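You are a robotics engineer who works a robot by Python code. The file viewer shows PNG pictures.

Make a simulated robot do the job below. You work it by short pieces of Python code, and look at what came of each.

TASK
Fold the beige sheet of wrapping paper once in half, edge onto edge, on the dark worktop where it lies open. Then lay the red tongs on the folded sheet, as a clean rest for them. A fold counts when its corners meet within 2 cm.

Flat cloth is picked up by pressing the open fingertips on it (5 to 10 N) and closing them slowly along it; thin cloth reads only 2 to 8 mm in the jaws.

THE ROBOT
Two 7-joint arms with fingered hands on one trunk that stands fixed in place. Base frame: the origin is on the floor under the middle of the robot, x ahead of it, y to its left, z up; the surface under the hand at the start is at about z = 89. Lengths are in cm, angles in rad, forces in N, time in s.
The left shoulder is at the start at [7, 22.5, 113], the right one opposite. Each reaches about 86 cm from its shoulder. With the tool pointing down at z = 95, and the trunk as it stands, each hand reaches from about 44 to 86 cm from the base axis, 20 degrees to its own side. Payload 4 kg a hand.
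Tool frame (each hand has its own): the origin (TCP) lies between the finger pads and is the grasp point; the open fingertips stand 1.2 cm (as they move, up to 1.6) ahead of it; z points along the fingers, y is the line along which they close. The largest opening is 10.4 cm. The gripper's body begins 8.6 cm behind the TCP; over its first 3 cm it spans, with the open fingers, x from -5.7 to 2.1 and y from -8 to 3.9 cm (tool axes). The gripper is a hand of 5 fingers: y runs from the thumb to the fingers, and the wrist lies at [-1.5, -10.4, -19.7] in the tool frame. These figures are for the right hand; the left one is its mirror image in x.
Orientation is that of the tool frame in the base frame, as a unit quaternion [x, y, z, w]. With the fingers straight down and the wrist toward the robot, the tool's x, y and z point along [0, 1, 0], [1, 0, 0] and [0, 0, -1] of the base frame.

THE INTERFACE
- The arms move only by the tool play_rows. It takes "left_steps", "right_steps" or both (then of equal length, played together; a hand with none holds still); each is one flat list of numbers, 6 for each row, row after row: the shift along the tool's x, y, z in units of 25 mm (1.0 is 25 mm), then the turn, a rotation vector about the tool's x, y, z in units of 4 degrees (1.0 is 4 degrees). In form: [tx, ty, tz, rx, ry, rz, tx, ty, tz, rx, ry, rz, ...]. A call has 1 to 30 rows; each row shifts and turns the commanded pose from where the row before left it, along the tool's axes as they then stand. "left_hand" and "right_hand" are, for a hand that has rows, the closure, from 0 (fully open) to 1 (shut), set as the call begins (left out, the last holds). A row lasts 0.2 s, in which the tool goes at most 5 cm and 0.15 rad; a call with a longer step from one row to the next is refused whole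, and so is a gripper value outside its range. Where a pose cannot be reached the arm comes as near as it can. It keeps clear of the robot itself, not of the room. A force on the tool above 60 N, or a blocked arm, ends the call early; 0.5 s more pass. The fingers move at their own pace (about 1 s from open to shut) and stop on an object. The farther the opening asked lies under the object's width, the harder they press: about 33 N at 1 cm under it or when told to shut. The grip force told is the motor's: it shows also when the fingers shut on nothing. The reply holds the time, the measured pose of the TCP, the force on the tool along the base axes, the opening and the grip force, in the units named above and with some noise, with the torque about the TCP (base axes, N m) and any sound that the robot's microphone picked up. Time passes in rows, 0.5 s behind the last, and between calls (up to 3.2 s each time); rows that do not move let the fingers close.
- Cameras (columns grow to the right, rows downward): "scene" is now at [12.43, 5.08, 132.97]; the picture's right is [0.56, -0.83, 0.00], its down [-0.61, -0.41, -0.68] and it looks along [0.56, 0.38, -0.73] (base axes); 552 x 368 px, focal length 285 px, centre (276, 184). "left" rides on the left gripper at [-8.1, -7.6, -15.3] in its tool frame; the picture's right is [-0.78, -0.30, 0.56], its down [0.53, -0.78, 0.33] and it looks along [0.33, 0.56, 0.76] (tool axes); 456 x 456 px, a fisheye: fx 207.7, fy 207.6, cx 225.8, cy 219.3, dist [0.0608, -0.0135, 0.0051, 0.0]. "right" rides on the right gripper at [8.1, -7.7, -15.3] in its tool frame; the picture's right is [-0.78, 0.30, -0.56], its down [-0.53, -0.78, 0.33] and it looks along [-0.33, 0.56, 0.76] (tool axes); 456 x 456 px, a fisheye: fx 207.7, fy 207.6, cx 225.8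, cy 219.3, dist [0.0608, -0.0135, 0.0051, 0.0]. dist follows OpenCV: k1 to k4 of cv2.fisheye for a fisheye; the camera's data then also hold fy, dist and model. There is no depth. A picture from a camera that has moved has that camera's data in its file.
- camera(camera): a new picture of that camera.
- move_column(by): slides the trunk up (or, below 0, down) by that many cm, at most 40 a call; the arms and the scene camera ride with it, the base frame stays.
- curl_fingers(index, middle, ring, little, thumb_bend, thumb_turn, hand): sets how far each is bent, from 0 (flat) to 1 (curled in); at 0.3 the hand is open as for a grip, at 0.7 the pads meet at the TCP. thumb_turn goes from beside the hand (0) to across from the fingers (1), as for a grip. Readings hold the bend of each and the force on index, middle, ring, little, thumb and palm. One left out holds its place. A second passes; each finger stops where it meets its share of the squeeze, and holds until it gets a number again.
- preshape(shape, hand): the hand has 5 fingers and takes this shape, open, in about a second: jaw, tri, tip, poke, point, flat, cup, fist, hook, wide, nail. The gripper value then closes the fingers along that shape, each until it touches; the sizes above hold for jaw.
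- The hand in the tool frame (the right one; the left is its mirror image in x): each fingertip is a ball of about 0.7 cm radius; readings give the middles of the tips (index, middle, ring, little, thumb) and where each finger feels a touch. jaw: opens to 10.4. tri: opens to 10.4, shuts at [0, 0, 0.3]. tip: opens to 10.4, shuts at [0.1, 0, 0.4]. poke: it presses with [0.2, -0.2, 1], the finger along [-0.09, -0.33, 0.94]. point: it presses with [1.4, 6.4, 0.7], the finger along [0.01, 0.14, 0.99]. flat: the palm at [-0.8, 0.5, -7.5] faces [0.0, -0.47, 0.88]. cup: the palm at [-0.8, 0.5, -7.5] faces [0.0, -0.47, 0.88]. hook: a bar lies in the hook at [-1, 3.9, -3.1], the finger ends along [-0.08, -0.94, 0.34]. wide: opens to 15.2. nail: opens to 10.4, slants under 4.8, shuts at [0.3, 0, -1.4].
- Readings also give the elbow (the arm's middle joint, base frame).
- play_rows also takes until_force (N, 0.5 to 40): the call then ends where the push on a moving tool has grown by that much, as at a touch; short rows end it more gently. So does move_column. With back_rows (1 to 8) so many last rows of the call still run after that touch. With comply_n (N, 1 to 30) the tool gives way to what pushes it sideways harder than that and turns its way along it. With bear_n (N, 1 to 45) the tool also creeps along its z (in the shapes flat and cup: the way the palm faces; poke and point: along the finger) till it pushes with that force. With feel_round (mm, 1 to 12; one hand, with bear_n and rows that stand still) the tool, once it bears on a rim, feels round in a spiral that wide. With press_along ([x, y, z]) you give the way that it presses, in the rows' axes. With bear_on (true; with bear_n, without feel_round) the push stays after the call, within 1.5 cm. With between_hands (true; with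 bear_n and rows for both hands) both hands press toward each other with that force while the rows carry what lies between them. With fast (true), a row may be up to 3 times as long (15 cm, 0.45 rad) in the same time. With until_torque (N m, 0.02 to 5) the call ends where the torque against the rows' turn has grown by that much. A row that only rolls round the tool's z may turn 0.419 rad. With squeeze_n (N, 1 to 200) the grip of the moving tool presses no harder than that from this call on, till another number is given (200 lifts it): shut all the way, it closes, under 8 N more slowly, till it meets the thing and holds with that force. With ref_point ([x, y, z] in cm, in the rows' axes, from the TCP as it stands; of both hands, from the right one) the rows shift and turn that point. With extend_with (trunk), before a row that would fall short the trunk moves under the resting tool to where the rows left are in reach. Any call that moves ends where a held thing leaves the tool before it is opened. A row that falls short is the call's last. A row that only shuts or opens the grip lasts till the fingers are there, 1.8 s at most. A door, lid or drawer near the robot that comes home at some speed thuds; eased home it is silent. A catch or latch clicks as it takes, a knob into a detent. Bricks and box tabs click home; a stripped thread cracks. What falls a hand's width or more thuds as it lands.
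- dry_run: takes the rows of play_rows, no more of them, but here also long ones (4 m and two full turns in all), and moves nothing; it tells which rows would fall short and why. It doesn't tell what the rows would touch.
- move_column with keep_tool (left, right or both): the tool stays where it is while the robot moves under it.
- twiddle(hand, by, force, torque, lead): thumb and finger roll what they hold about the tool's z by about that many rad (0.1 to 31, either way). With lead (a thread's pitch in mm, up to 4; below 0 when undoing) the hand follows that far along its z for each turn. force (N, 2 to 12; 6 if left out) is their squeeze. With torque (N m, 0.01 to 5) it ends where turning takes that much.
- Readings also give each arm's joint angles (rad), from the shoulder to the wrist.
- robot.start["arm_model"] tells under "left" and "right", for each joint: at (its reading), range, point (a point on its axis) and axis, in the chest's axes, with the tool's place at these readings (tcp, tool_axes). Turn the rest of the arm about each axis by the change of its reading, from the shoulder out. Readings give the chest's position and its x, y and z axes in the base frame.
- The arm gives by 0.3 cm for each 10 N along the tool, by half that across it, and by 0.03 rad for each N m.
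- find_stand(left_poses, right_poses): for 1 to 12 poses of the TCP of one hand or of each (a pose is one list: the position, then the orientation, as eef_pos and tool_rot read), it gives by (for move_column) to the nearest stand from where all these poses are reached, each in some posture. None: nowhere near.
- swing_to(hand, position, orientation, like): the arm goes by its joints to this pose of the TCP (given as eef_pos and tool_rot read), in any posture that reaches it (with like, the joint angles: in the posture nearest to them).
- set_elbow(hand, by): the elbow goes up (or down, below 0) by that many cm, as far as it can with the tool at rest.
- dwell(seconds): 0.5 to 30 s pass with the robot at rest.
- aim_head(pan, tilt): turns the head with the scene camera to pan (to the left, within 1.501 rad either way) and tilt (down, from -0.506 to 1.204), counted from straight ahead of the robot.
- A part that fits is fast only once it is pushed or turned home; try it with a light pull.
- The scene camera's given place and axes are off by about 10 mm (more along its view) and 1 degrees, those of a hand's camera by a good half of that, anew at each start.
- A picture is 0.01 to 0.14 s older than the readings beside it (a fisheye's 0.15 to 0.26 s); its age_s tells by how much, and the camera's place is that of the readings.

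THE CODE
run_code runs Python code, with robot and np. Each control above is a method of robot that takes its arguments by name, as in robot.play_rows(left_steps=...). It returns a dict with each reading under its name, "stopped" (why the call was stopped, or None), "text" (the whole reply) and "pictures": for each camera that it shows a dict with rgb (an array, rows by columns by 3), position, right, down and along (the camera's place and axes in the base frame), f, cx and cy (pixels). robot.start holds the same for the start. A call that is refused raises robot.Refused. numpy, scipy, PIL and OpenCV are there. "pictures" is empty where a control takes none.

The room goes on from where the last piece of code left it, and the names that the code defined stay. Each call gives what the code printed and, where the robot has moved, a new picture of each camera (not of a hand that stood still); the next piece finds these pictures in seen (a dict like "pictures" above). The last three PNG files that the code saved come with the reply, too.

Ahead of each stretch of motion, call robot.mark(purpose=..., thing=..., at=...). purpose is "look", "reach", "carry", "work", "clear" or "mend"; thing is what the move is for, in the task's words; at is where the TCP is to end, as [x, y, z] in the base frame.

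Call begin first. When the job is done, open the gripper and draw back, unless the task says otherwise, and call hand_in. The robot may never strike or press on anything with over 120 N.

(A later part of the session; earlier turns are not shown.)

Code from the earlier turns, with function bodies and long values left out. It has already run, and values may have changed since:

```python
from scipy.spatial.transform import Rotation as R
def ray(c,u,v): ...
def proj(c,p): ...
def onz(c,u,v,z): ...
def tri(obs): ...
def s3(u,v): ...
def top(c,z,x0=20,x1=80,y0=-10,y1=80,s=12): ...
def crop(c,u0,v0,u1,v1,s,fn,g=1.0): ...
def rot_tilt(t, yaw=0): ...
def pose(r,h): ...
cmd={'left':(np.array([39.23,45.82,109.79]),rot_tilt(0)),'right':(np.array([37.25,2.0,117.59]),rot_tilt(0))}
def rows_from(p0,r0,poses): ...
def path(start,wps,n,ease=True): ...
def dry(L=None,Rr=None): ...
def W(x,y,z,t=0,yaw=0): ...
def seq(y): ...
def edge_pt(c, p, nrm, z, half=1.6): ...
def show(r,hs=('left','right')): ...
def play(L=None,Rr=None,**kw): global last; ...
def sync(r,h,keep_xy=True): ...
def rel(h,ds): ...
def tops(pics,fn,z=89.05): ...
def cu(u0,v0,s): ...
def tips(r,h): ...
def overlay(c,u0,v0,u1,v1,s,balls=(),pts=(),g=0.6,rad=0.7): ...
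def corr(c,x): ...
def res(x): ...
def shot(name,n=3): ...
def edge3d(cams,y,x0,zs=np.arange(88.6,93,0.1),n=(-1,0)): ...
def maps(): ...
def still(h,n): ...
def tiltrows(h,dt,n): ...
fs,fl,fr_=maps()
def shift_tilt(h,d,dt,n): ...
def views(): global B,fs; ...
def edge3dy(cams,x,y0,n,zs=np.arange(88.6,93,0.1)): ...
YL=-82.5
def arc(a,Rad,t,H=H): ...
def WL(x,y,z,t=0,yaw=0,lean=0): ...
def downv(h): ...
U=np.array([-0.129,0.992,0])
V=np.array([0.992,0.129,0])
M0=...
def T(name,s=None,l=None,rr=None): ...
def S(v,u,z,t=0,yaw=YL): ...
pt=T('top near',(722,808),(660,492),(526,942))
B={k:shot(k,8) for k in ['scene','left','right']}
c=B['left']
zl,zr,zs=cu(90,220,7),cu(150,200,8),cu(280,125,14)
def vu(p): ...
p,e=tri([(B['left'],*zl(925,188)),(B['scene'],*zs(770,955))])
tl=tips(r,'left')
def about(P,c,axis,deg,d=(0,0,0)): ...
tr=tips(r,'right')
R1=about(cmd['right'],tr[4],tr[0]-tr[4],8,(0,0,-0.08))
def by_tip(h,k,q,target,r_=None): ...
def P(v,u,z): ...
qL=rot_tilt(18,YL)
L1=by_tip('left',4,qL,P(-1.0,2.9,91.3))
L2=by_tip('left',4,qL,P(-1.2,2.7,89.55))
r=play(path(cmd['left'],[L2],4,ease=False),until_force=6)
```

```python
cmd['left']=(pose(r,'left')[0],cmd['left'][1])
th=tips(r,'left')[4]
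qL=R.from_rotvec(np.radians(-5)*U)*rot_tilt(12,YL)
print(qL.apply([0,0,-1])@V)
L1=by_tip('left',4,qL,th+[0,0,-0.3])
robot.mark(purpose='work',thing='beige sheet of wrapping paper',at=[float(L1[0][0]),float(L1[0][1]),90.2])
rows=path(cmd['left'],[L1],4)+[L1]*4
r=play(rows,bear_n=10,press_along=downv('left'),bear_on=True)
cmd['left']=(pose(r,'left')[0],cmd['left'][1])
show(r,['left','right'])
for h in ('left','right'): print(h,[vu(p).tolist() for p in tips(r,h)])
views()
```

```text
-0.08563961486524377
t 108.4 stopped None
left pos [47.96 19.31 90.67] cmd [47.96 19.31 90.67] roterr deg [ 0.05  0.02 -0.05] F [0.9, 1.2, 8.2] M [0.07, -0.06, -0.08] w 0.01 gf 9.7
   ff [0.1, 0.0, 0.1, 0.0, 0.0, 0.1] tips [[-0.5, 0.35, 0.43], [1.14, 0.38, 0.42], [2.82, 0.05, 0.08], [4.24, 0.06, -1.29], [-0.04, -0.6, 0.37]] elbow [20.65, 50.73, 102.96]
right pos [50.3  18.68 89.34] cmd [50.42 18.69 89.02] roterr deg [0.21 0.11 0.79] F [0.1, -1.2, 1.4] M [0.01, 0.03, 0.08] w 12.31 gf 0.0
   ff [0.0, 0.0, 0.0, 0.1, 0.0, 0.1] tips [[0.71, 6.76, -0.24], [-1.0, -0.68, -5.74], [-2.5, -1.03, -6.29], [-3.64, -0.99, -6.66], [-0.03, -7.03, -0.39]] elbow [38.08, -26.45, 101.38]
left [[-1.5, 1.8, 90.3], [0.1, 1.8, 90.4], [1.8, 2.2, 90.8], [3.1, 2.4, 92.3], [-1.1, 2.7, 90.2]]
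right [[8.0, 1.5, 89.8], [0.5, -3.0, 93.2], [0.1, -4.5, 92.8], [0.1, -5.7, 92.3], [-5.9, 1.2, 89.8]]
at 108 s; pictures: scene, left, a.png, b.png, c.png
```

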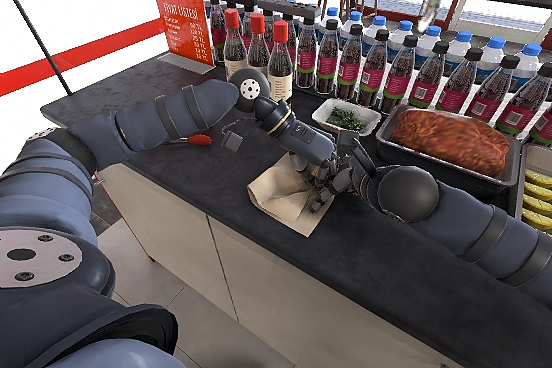

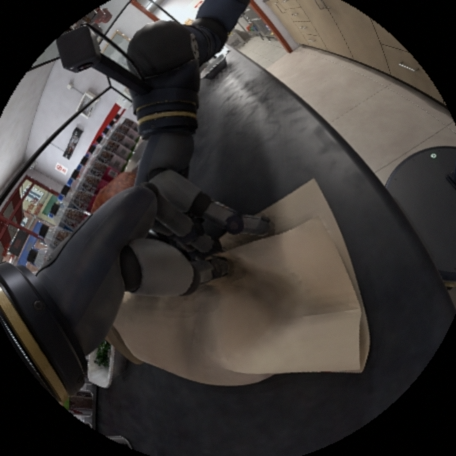

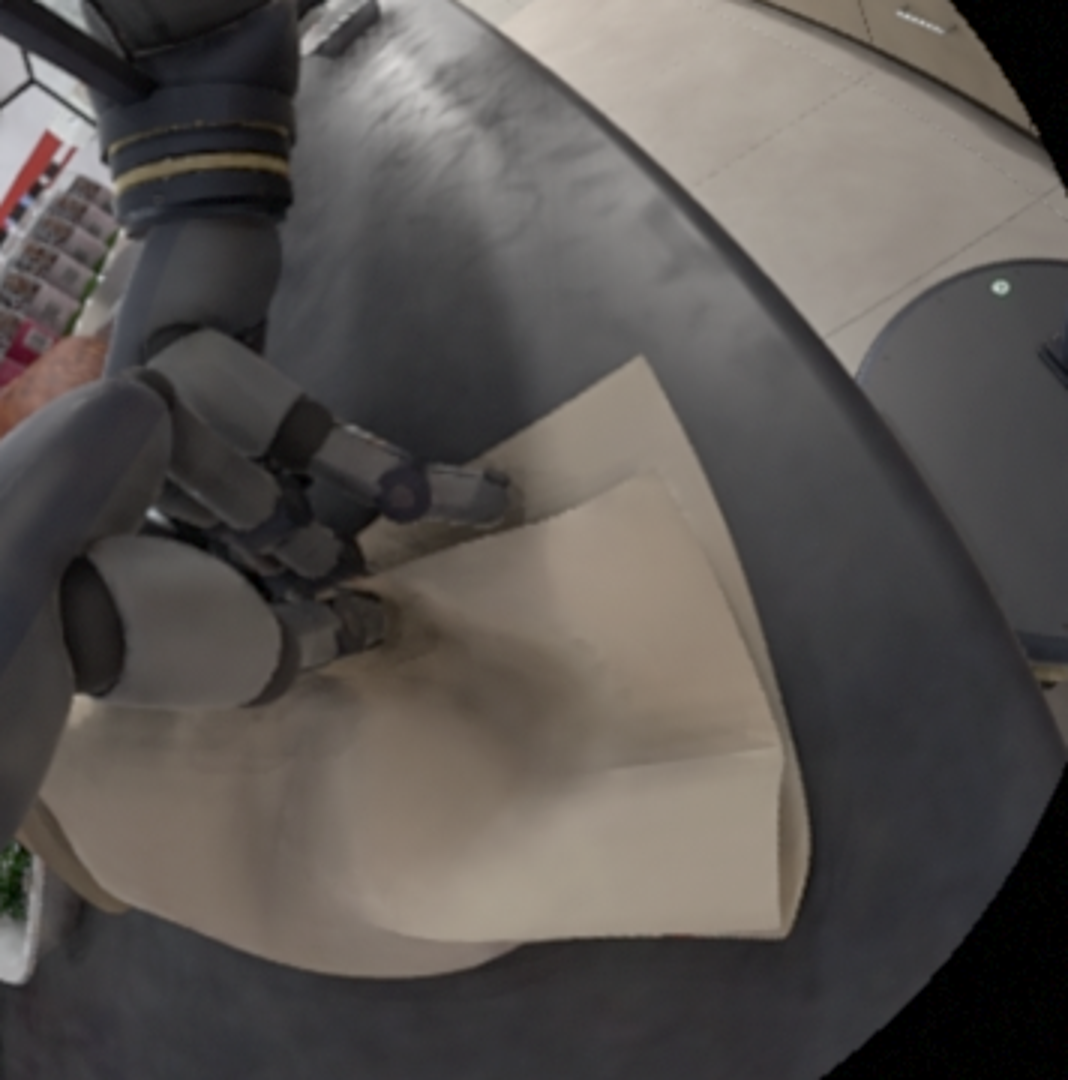

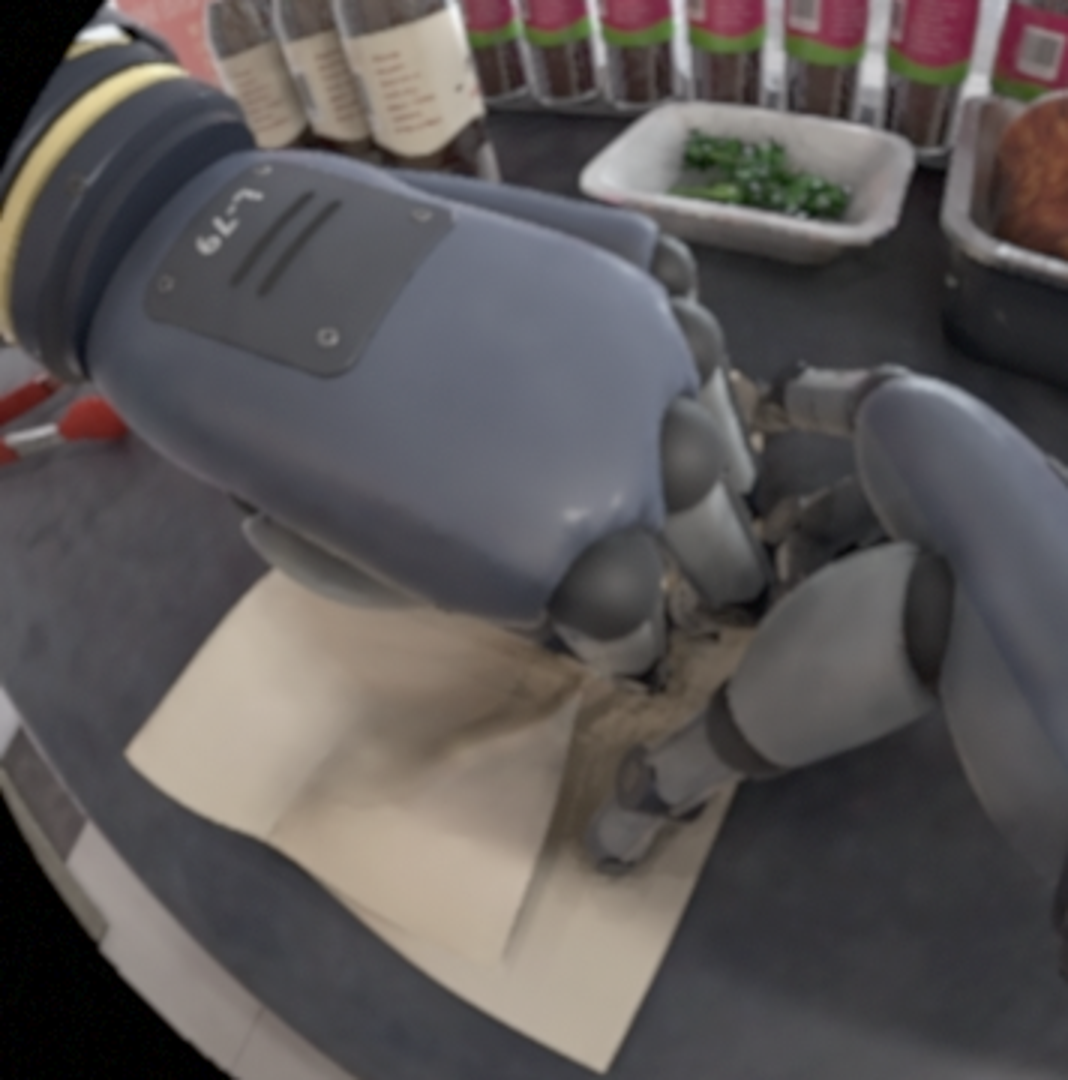

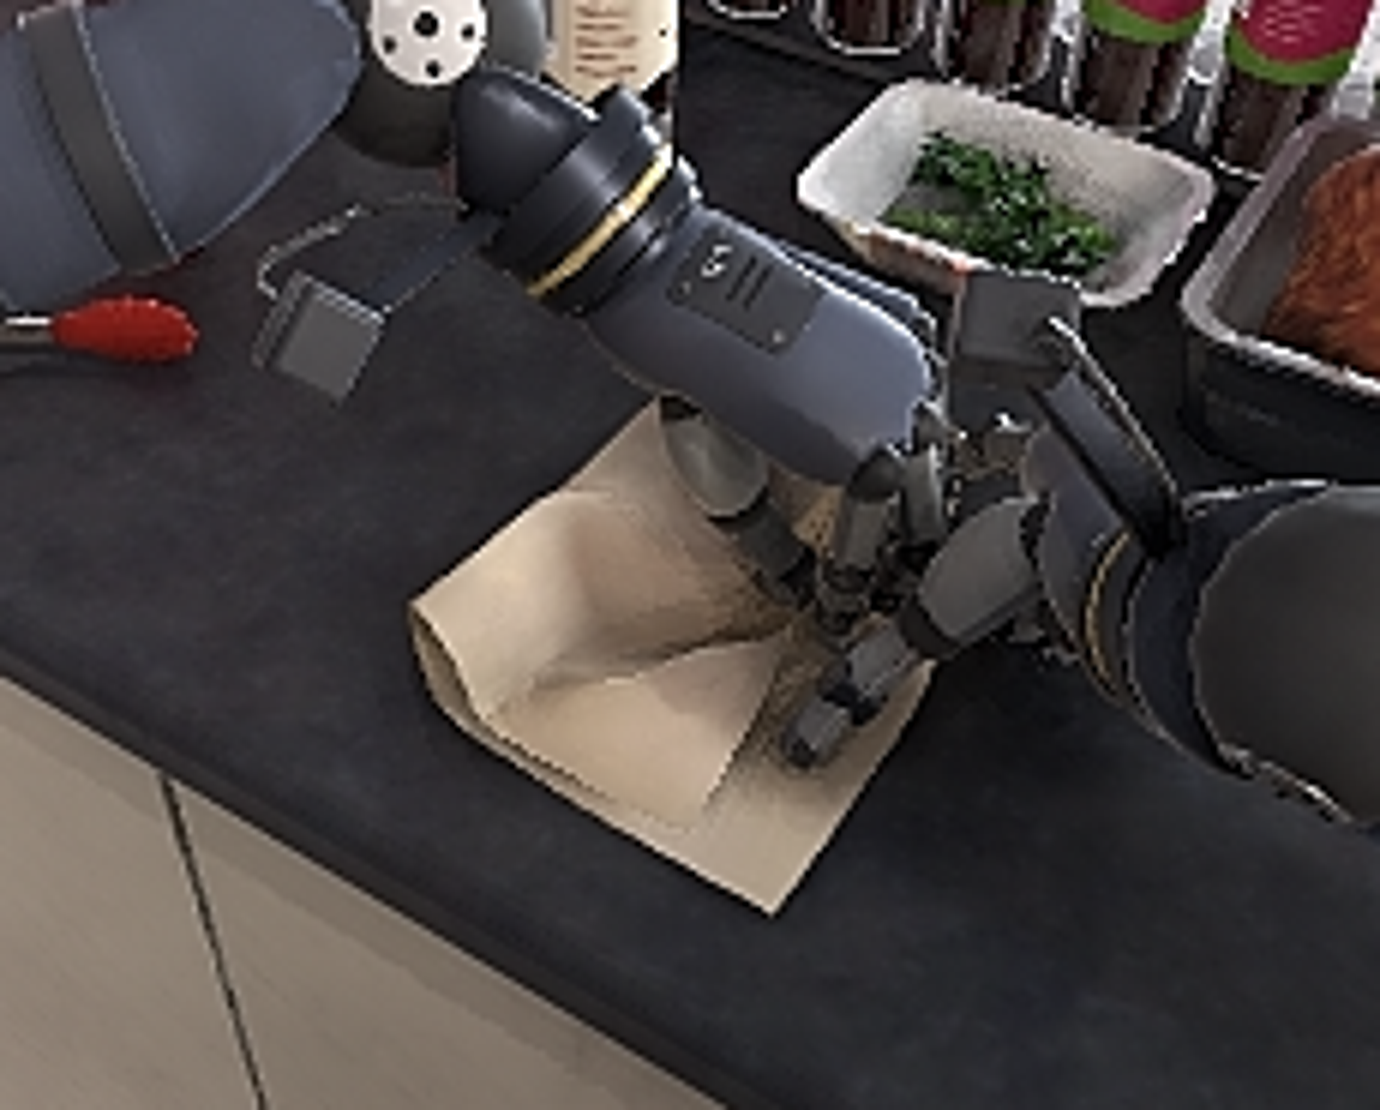

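```python
R1=(cmd['right'][0]+np.array([0.2,-1.2,1.5]),cmd['right'][1])
R2=WL(52.5,12.0,94.5,-1,4.5,30)
print(dry(None,path(cmd['right'],[R1,R2],6)))
robot.mark(purpose='clear',thing='beige sheet of wrapping paper',at=[52.5,12.0,94.5])
r=play(None,path(cmd['right'],[R1,R2],6))
show(r,['left','right'])
views()
```

```text
every row is in reach
right fingertips at the last pose, as now bent (base frame): [[59.3, 13.1, 95.1], [52.3, 8.2, 99.1], [52.1, 6.6, 98.8], [52.2, 5.5, 98.6], [45.6, 11.1, 95.1]]
t 109.4 stopped stopped in row 3 (right hand): the held thing left the tool; the commanded pose is now the measured one
left pos [47.91 19.4  90.6 ] cmd [47.96 19.31 90.67] roterr deg [ 0.18 -0.1  -0.15] F [-0.1, -0.9, 7.5] M [0.1, -0.04, -0.06] w 0.01 gf 10.1
   ff [0.0, 0.0, 0.0, 0.0, 0.0, 0.0] tips [[-0.62, 0.42, 0.4], [1.14, 0.38, 0.42], [2.82, 0.05, 0.08], [4.24, 0.06, -1.29], [0.0, -0.52, 0.37]] elbow [20.65, 50.73, 102.96]
right pos [50.46 17.79 90.57] cmd [52.5 12.  94.5] roterr deg [8.   1.5  0.61] F [0.5, -1.0, 0.5] M [0.01, 0.01, 0.02] w 12.25 gf 0.0
   ff [0.0, 0.1, 0.0, 0.0, 0.1, 0.0] tips [[0.61, 6.85, -0.28], [-1.0, -0.68, -5.74], [-2.5, -1.03, -6.29], [-3.64, -0.99, -6.66], [0.03, -6.91, -0.35]] elbow [37.89, -27.35, 102.44]
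at 109 s; pictures: scene, right, a.png, b.png, c.png
```

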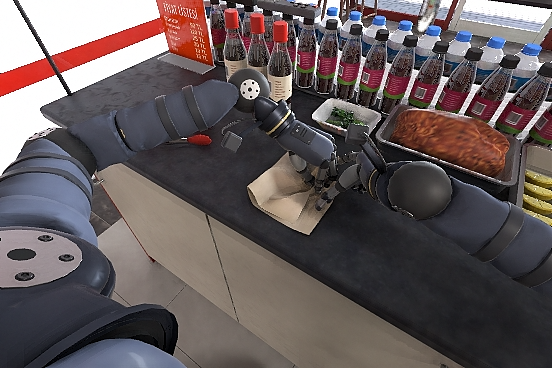

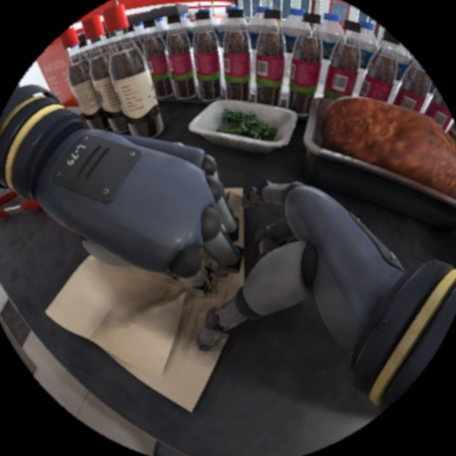

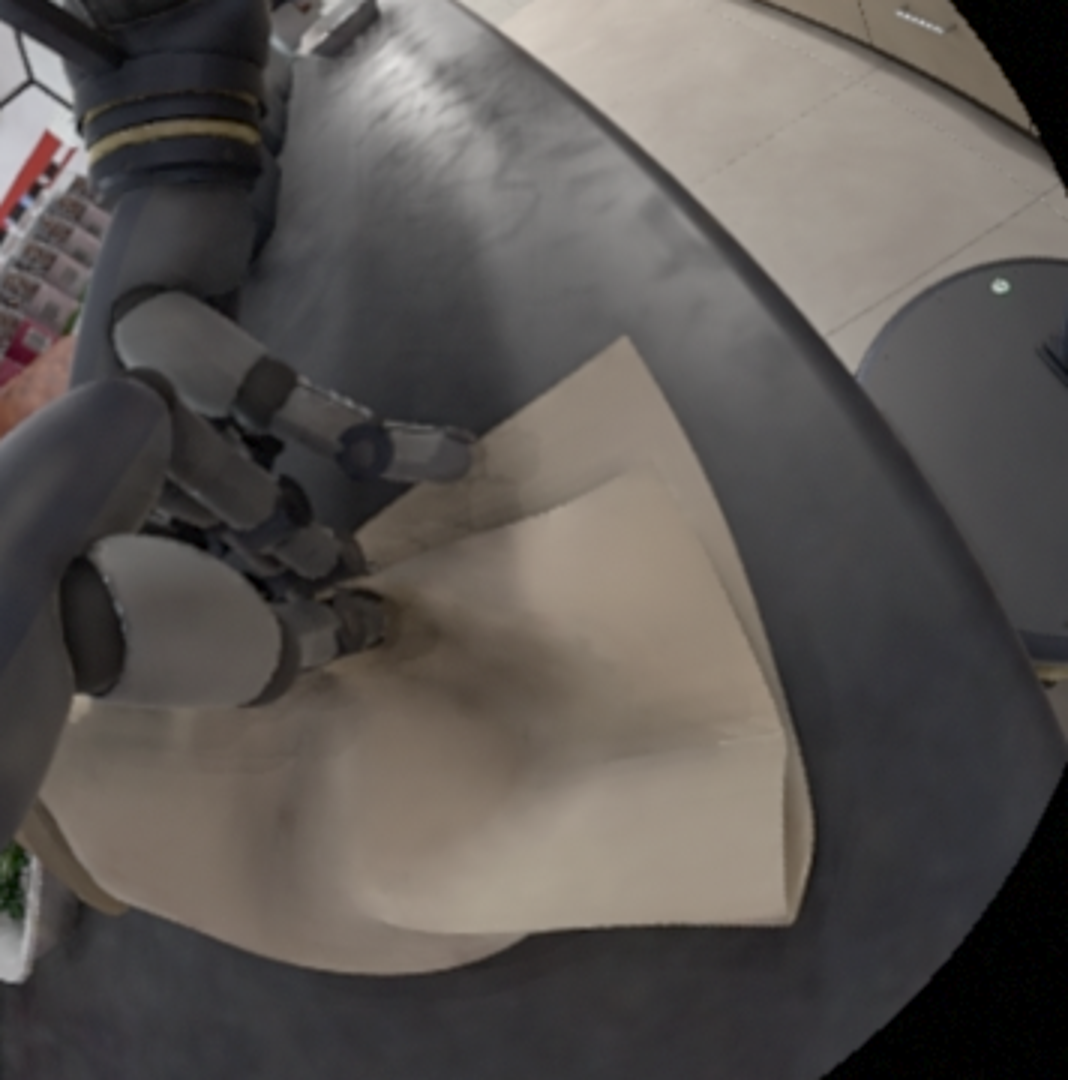

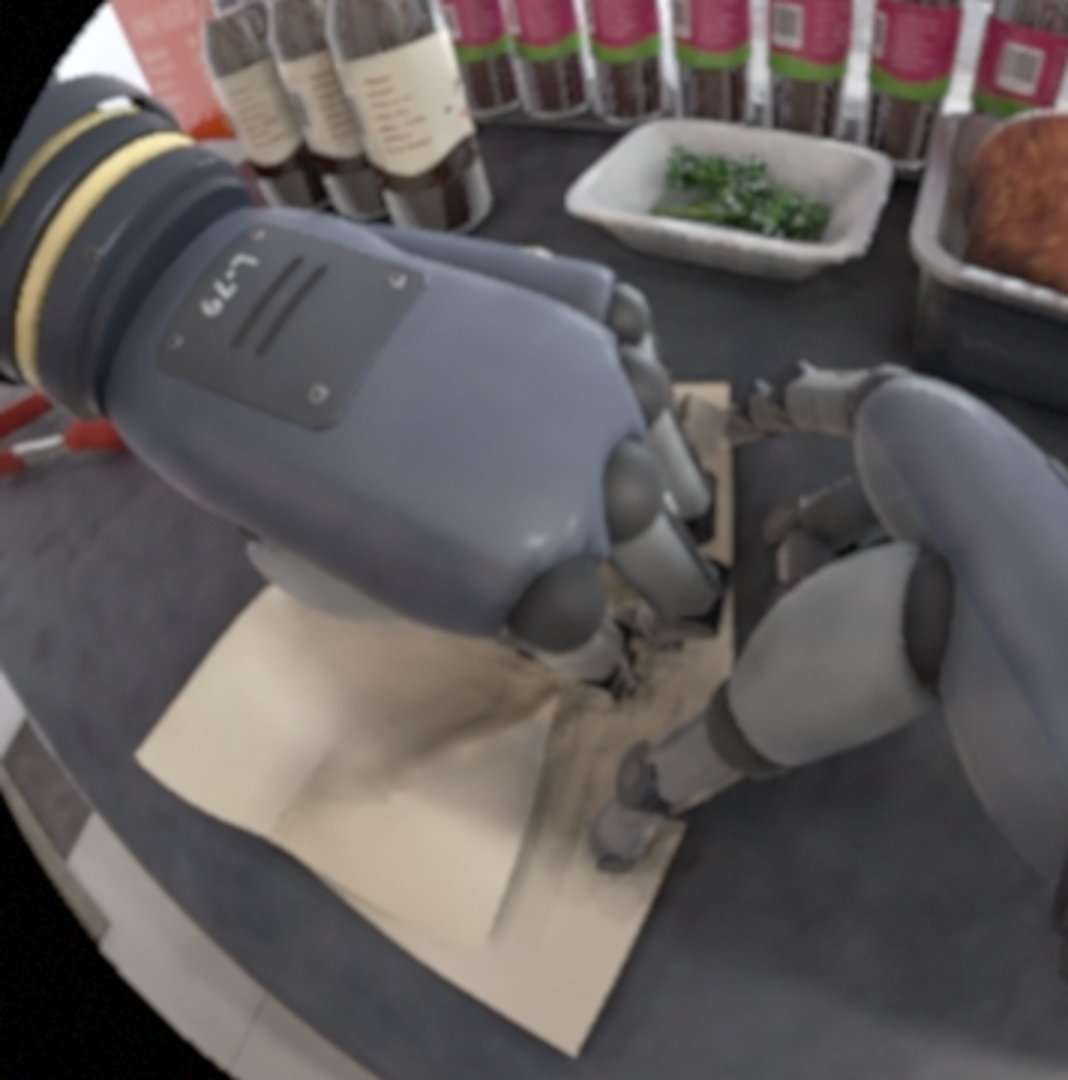

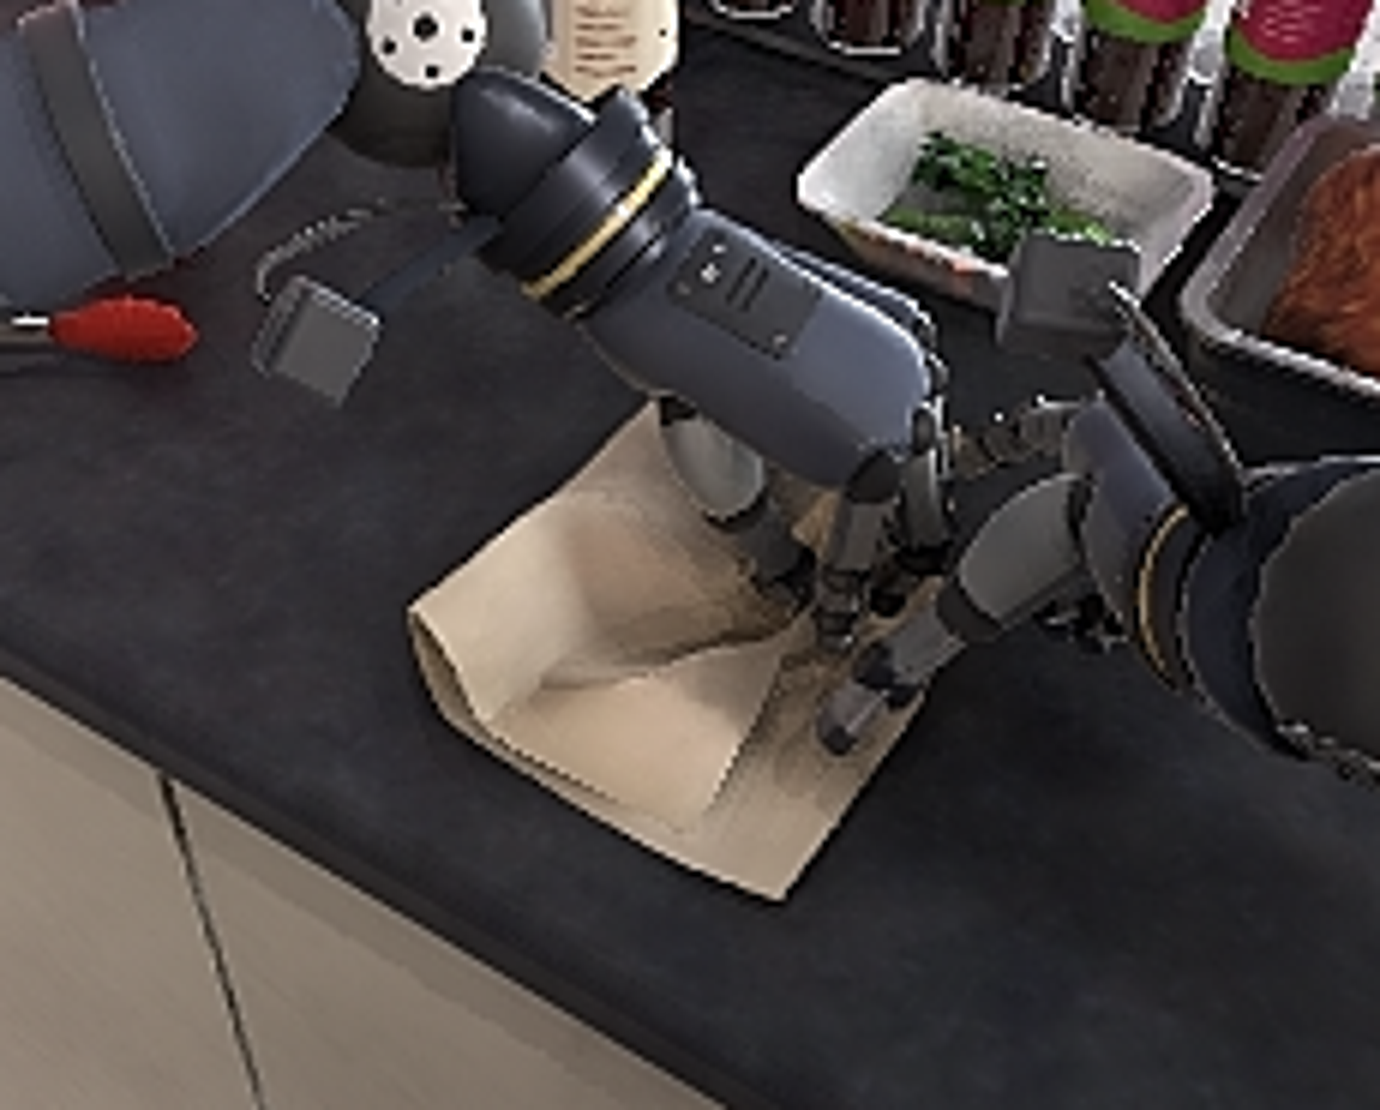

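```python
cmd['right']=pose(r,'right')
R2=WL(53.5,11.5,94.0,-1,4.5,30)
robot.mark(purpose='clear',thing='beige sheet of wrapping paper',at=[53.5,11.5,94.0])
r=play(None,path(cmd['right'],[R2],5))
show(r,['left','right'])
views()
```

```text
t 111.5 stopped None
left pos [47.92 19.39 90.59] cmd [47.96 19.31 90.67] roterr deg [ 0.3  -0.2  -0.02] F [-0.9, 0.0, 9.8] M [0.14, -0.03, -0.06] w 0.01 gf 10.1
   ff [0.1, 0.0, 0.1, 0.0, 0.0, 0.0] tips [[-0.62, 0.42, 0.4], [1.14, 0.38, 0.42], [2.82, 0.05, 0.08], [4.24, 0.06, -1.29], [0.0, -0.52, 0.37]] elbow [20.65, 50.73, 102.96]
right pos [53.71 11.36 93.72] cmd [53.5 11.5 94. ] roterr deg [ 0.08 -0.2   0.05] F [0.7, 0.0, 0.2] M [-0.02, -0.01, 0.0] w 12.25 gf 0.1
   ff [0.0, 0.0, 0.0, 0.0, 0.0, 0.0] tips [[0.61, 6.85, -0.28], [-1.0, -0.68, -5.74], [-2.5, -1.03, -6.29], [-3.64, -0.99, -6.66], [0.03, -6.91, -0.35]] elbow [38.43, -30.81, 106.96]
at 111 s; pictures: scene, right, a.png, b.png, c.png
```

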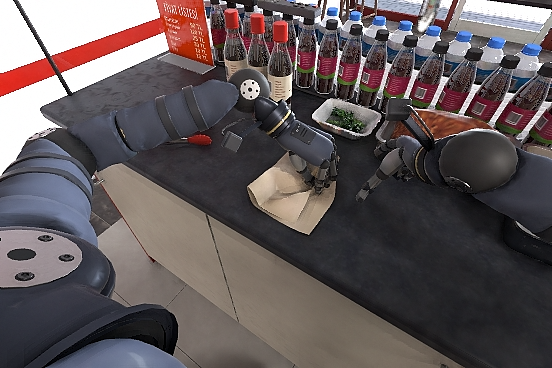

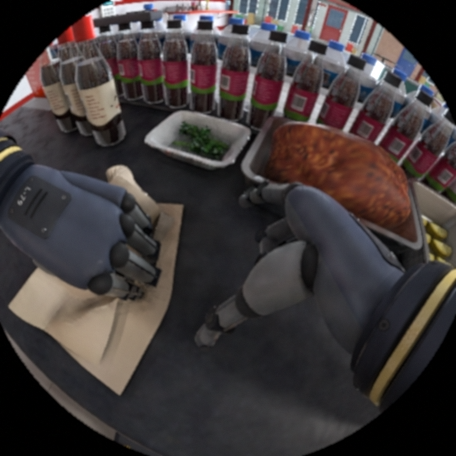

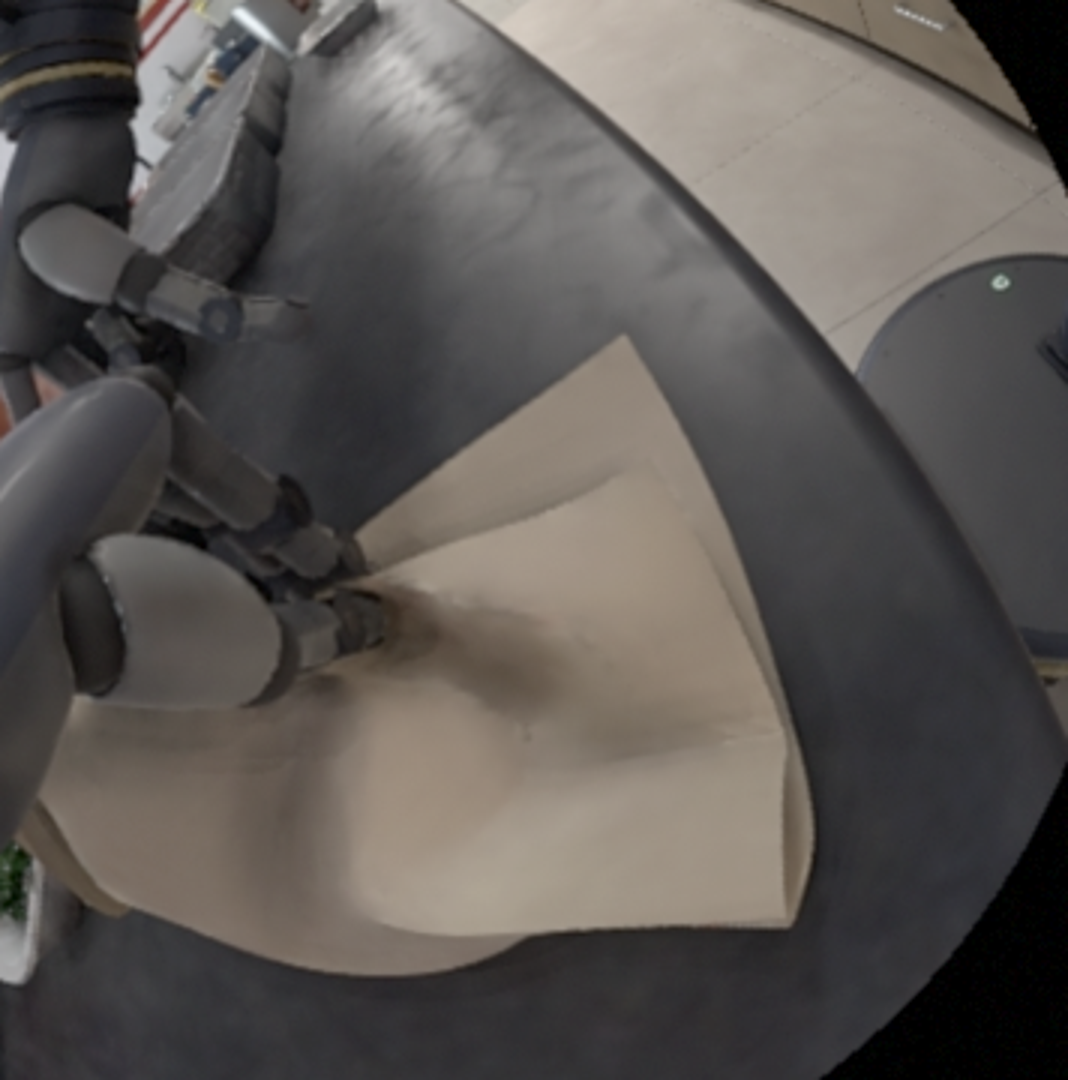

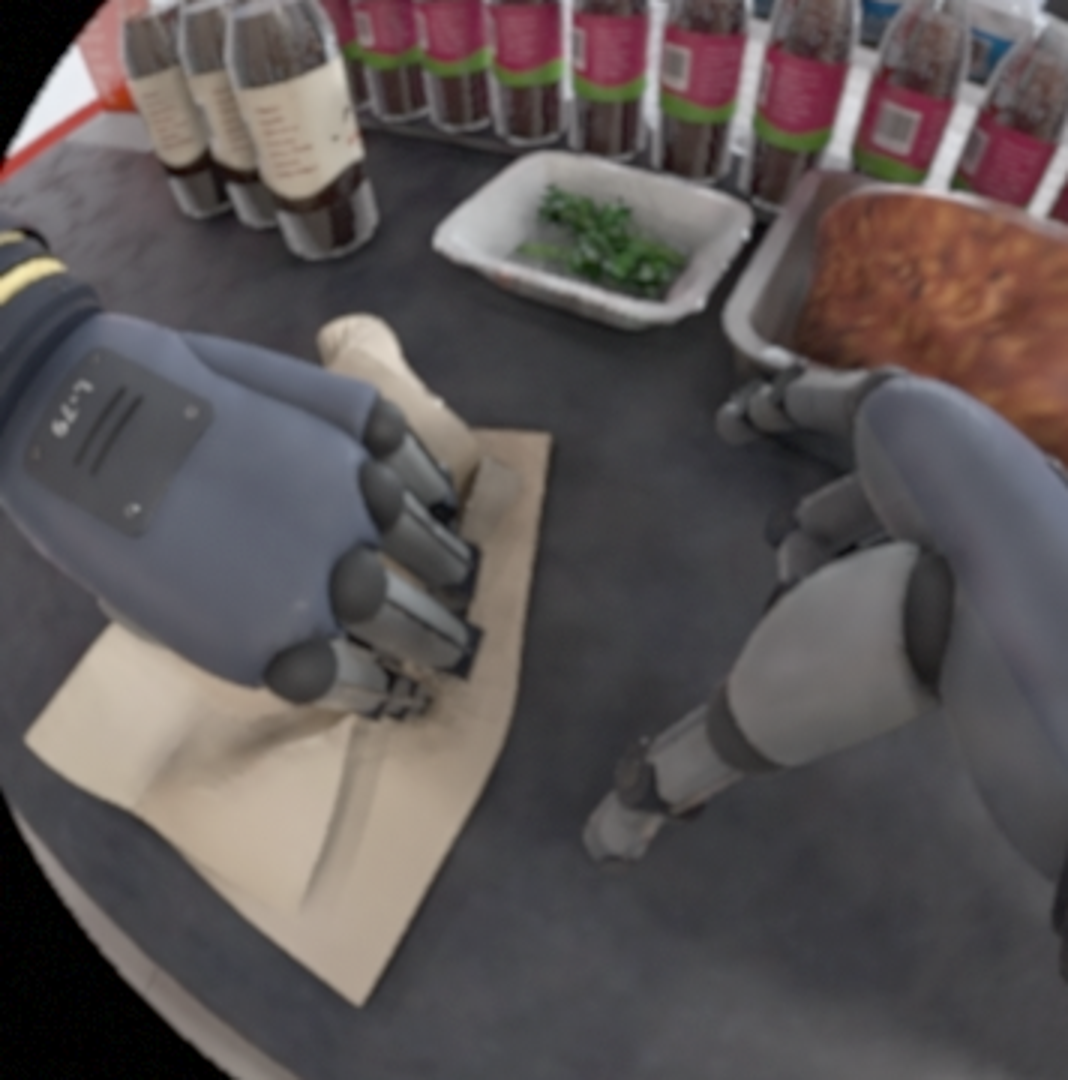

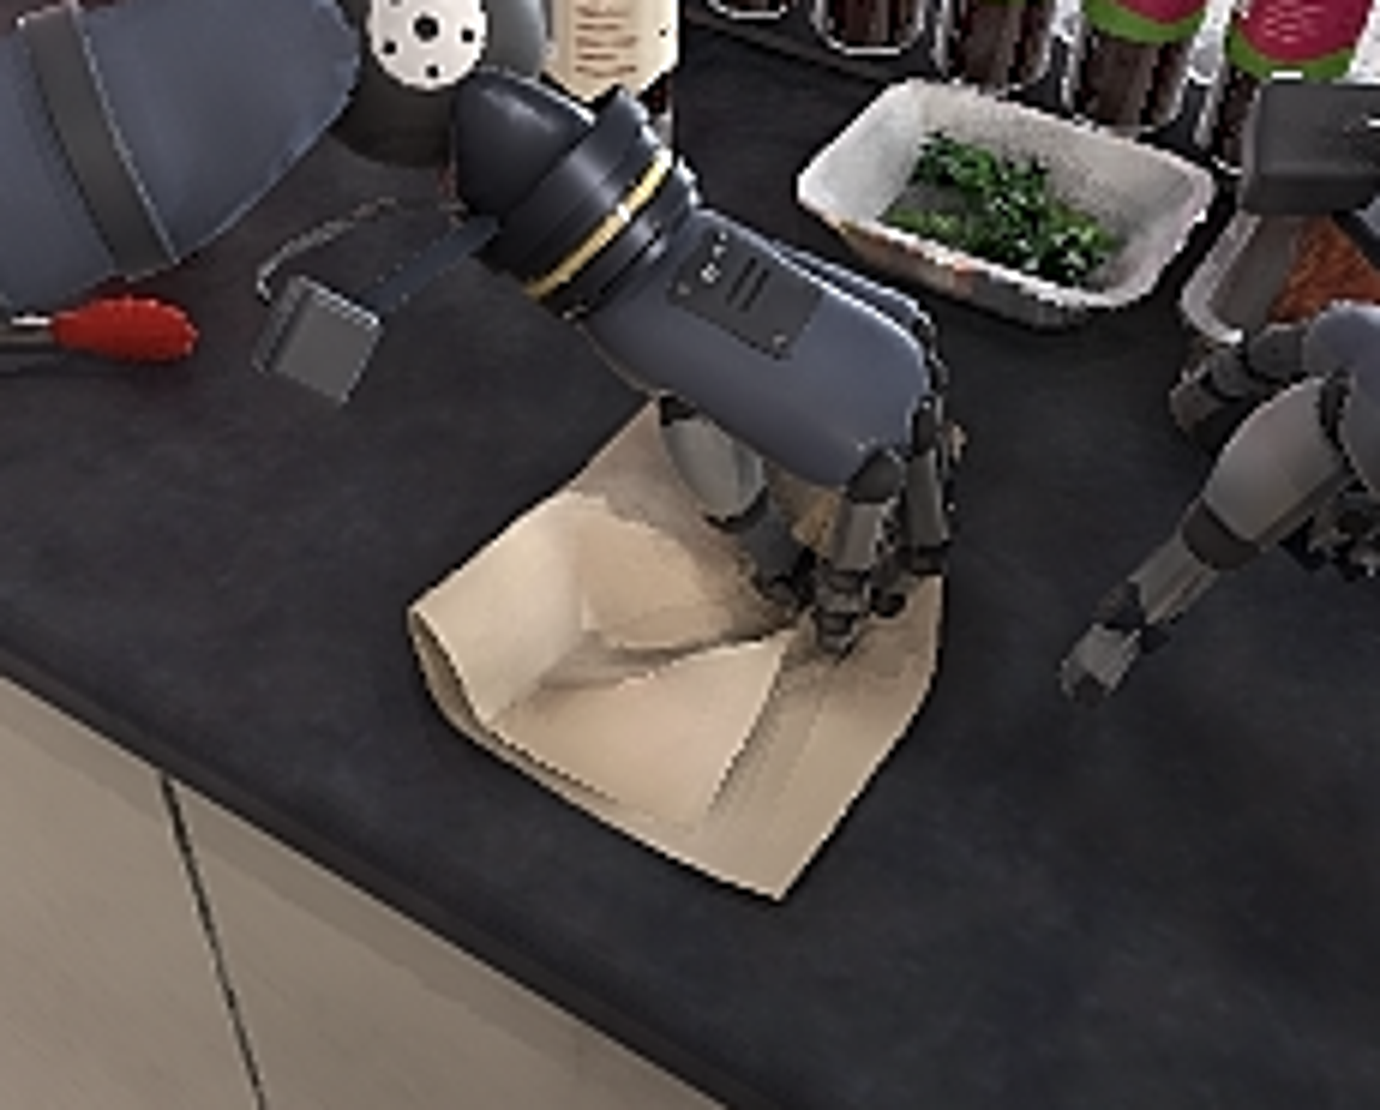

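```python
crop(B['right'],80,140,210,290,8,'d.png',0.7)
cmd['left']=(pose(r,'left')[0],cmd['left'][1])
robot.mark(purpose='work',thing='beige sheet of wrapping paper',at=[47.9,19.4,90.5])
r=play(rel('left',[(0,0,-0.05)]),squeeze_n=200)
show(r,['left'])
r=robot.curl_fingers(index=0.4,middle=0.4,ring=0.4,little=0.4,hand='left')
show(r,['left']); print([vu(p).tolist() for p in tips(r,'left')])
views()
```

```text
t 112.1 stopped None
left pos [48.08 19.43 90.5 ] cmd [47.92 19.39 90.54] roterr deg [ 0.3  -0.21 -0.13] F [0.3, 0.0, 8.1] M [0.14, -0.06, -0.05] w 0.01 gf 33.0
   ff [0.0, 0.1, 0.1, 0.0, 0.1, 0.1] tips [[-0.61, 0.22, 0.32], [1.05, 0.26, 0.37], [2.8, -0.05, -0.03], [4.25, 0.04, -1.36], [0.0, -0.24, 0.31]] elbow [20.65, 50.73, 102.96]
t 113.4 stopped None
left pos [48.07 19.48 90.01] cmd [47.92 19.39 90.54] roterr deg [ 0.29 -0.08 -0.03] F [0.8, -0.6, 0.5] M [0.01, 0.01, 0.02] w 1.12 gf 0.0
   ff [0.1, 0.1, 0.0, 0.1, 0.0, 0.0] tips [[-0.73, 4.68, 0.41], [1.16, 4.35, 0.41], [2.67, 4.43, 0.19], [4.31, 4.46, -1.35], [-0.64, 3.46, -1.91]] elbow [20.69, 50.89, 102.53]
[[-1.7, -2.3, 90.5], [0.2, -2.0, 90.6], [1.7, -2.0, 91.0], [3.2, -1.7, 92.6], [-1.8, -0.6, 92.5]]
at 114 s; pictures: scene, left, a.png, b.png, c.png
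```

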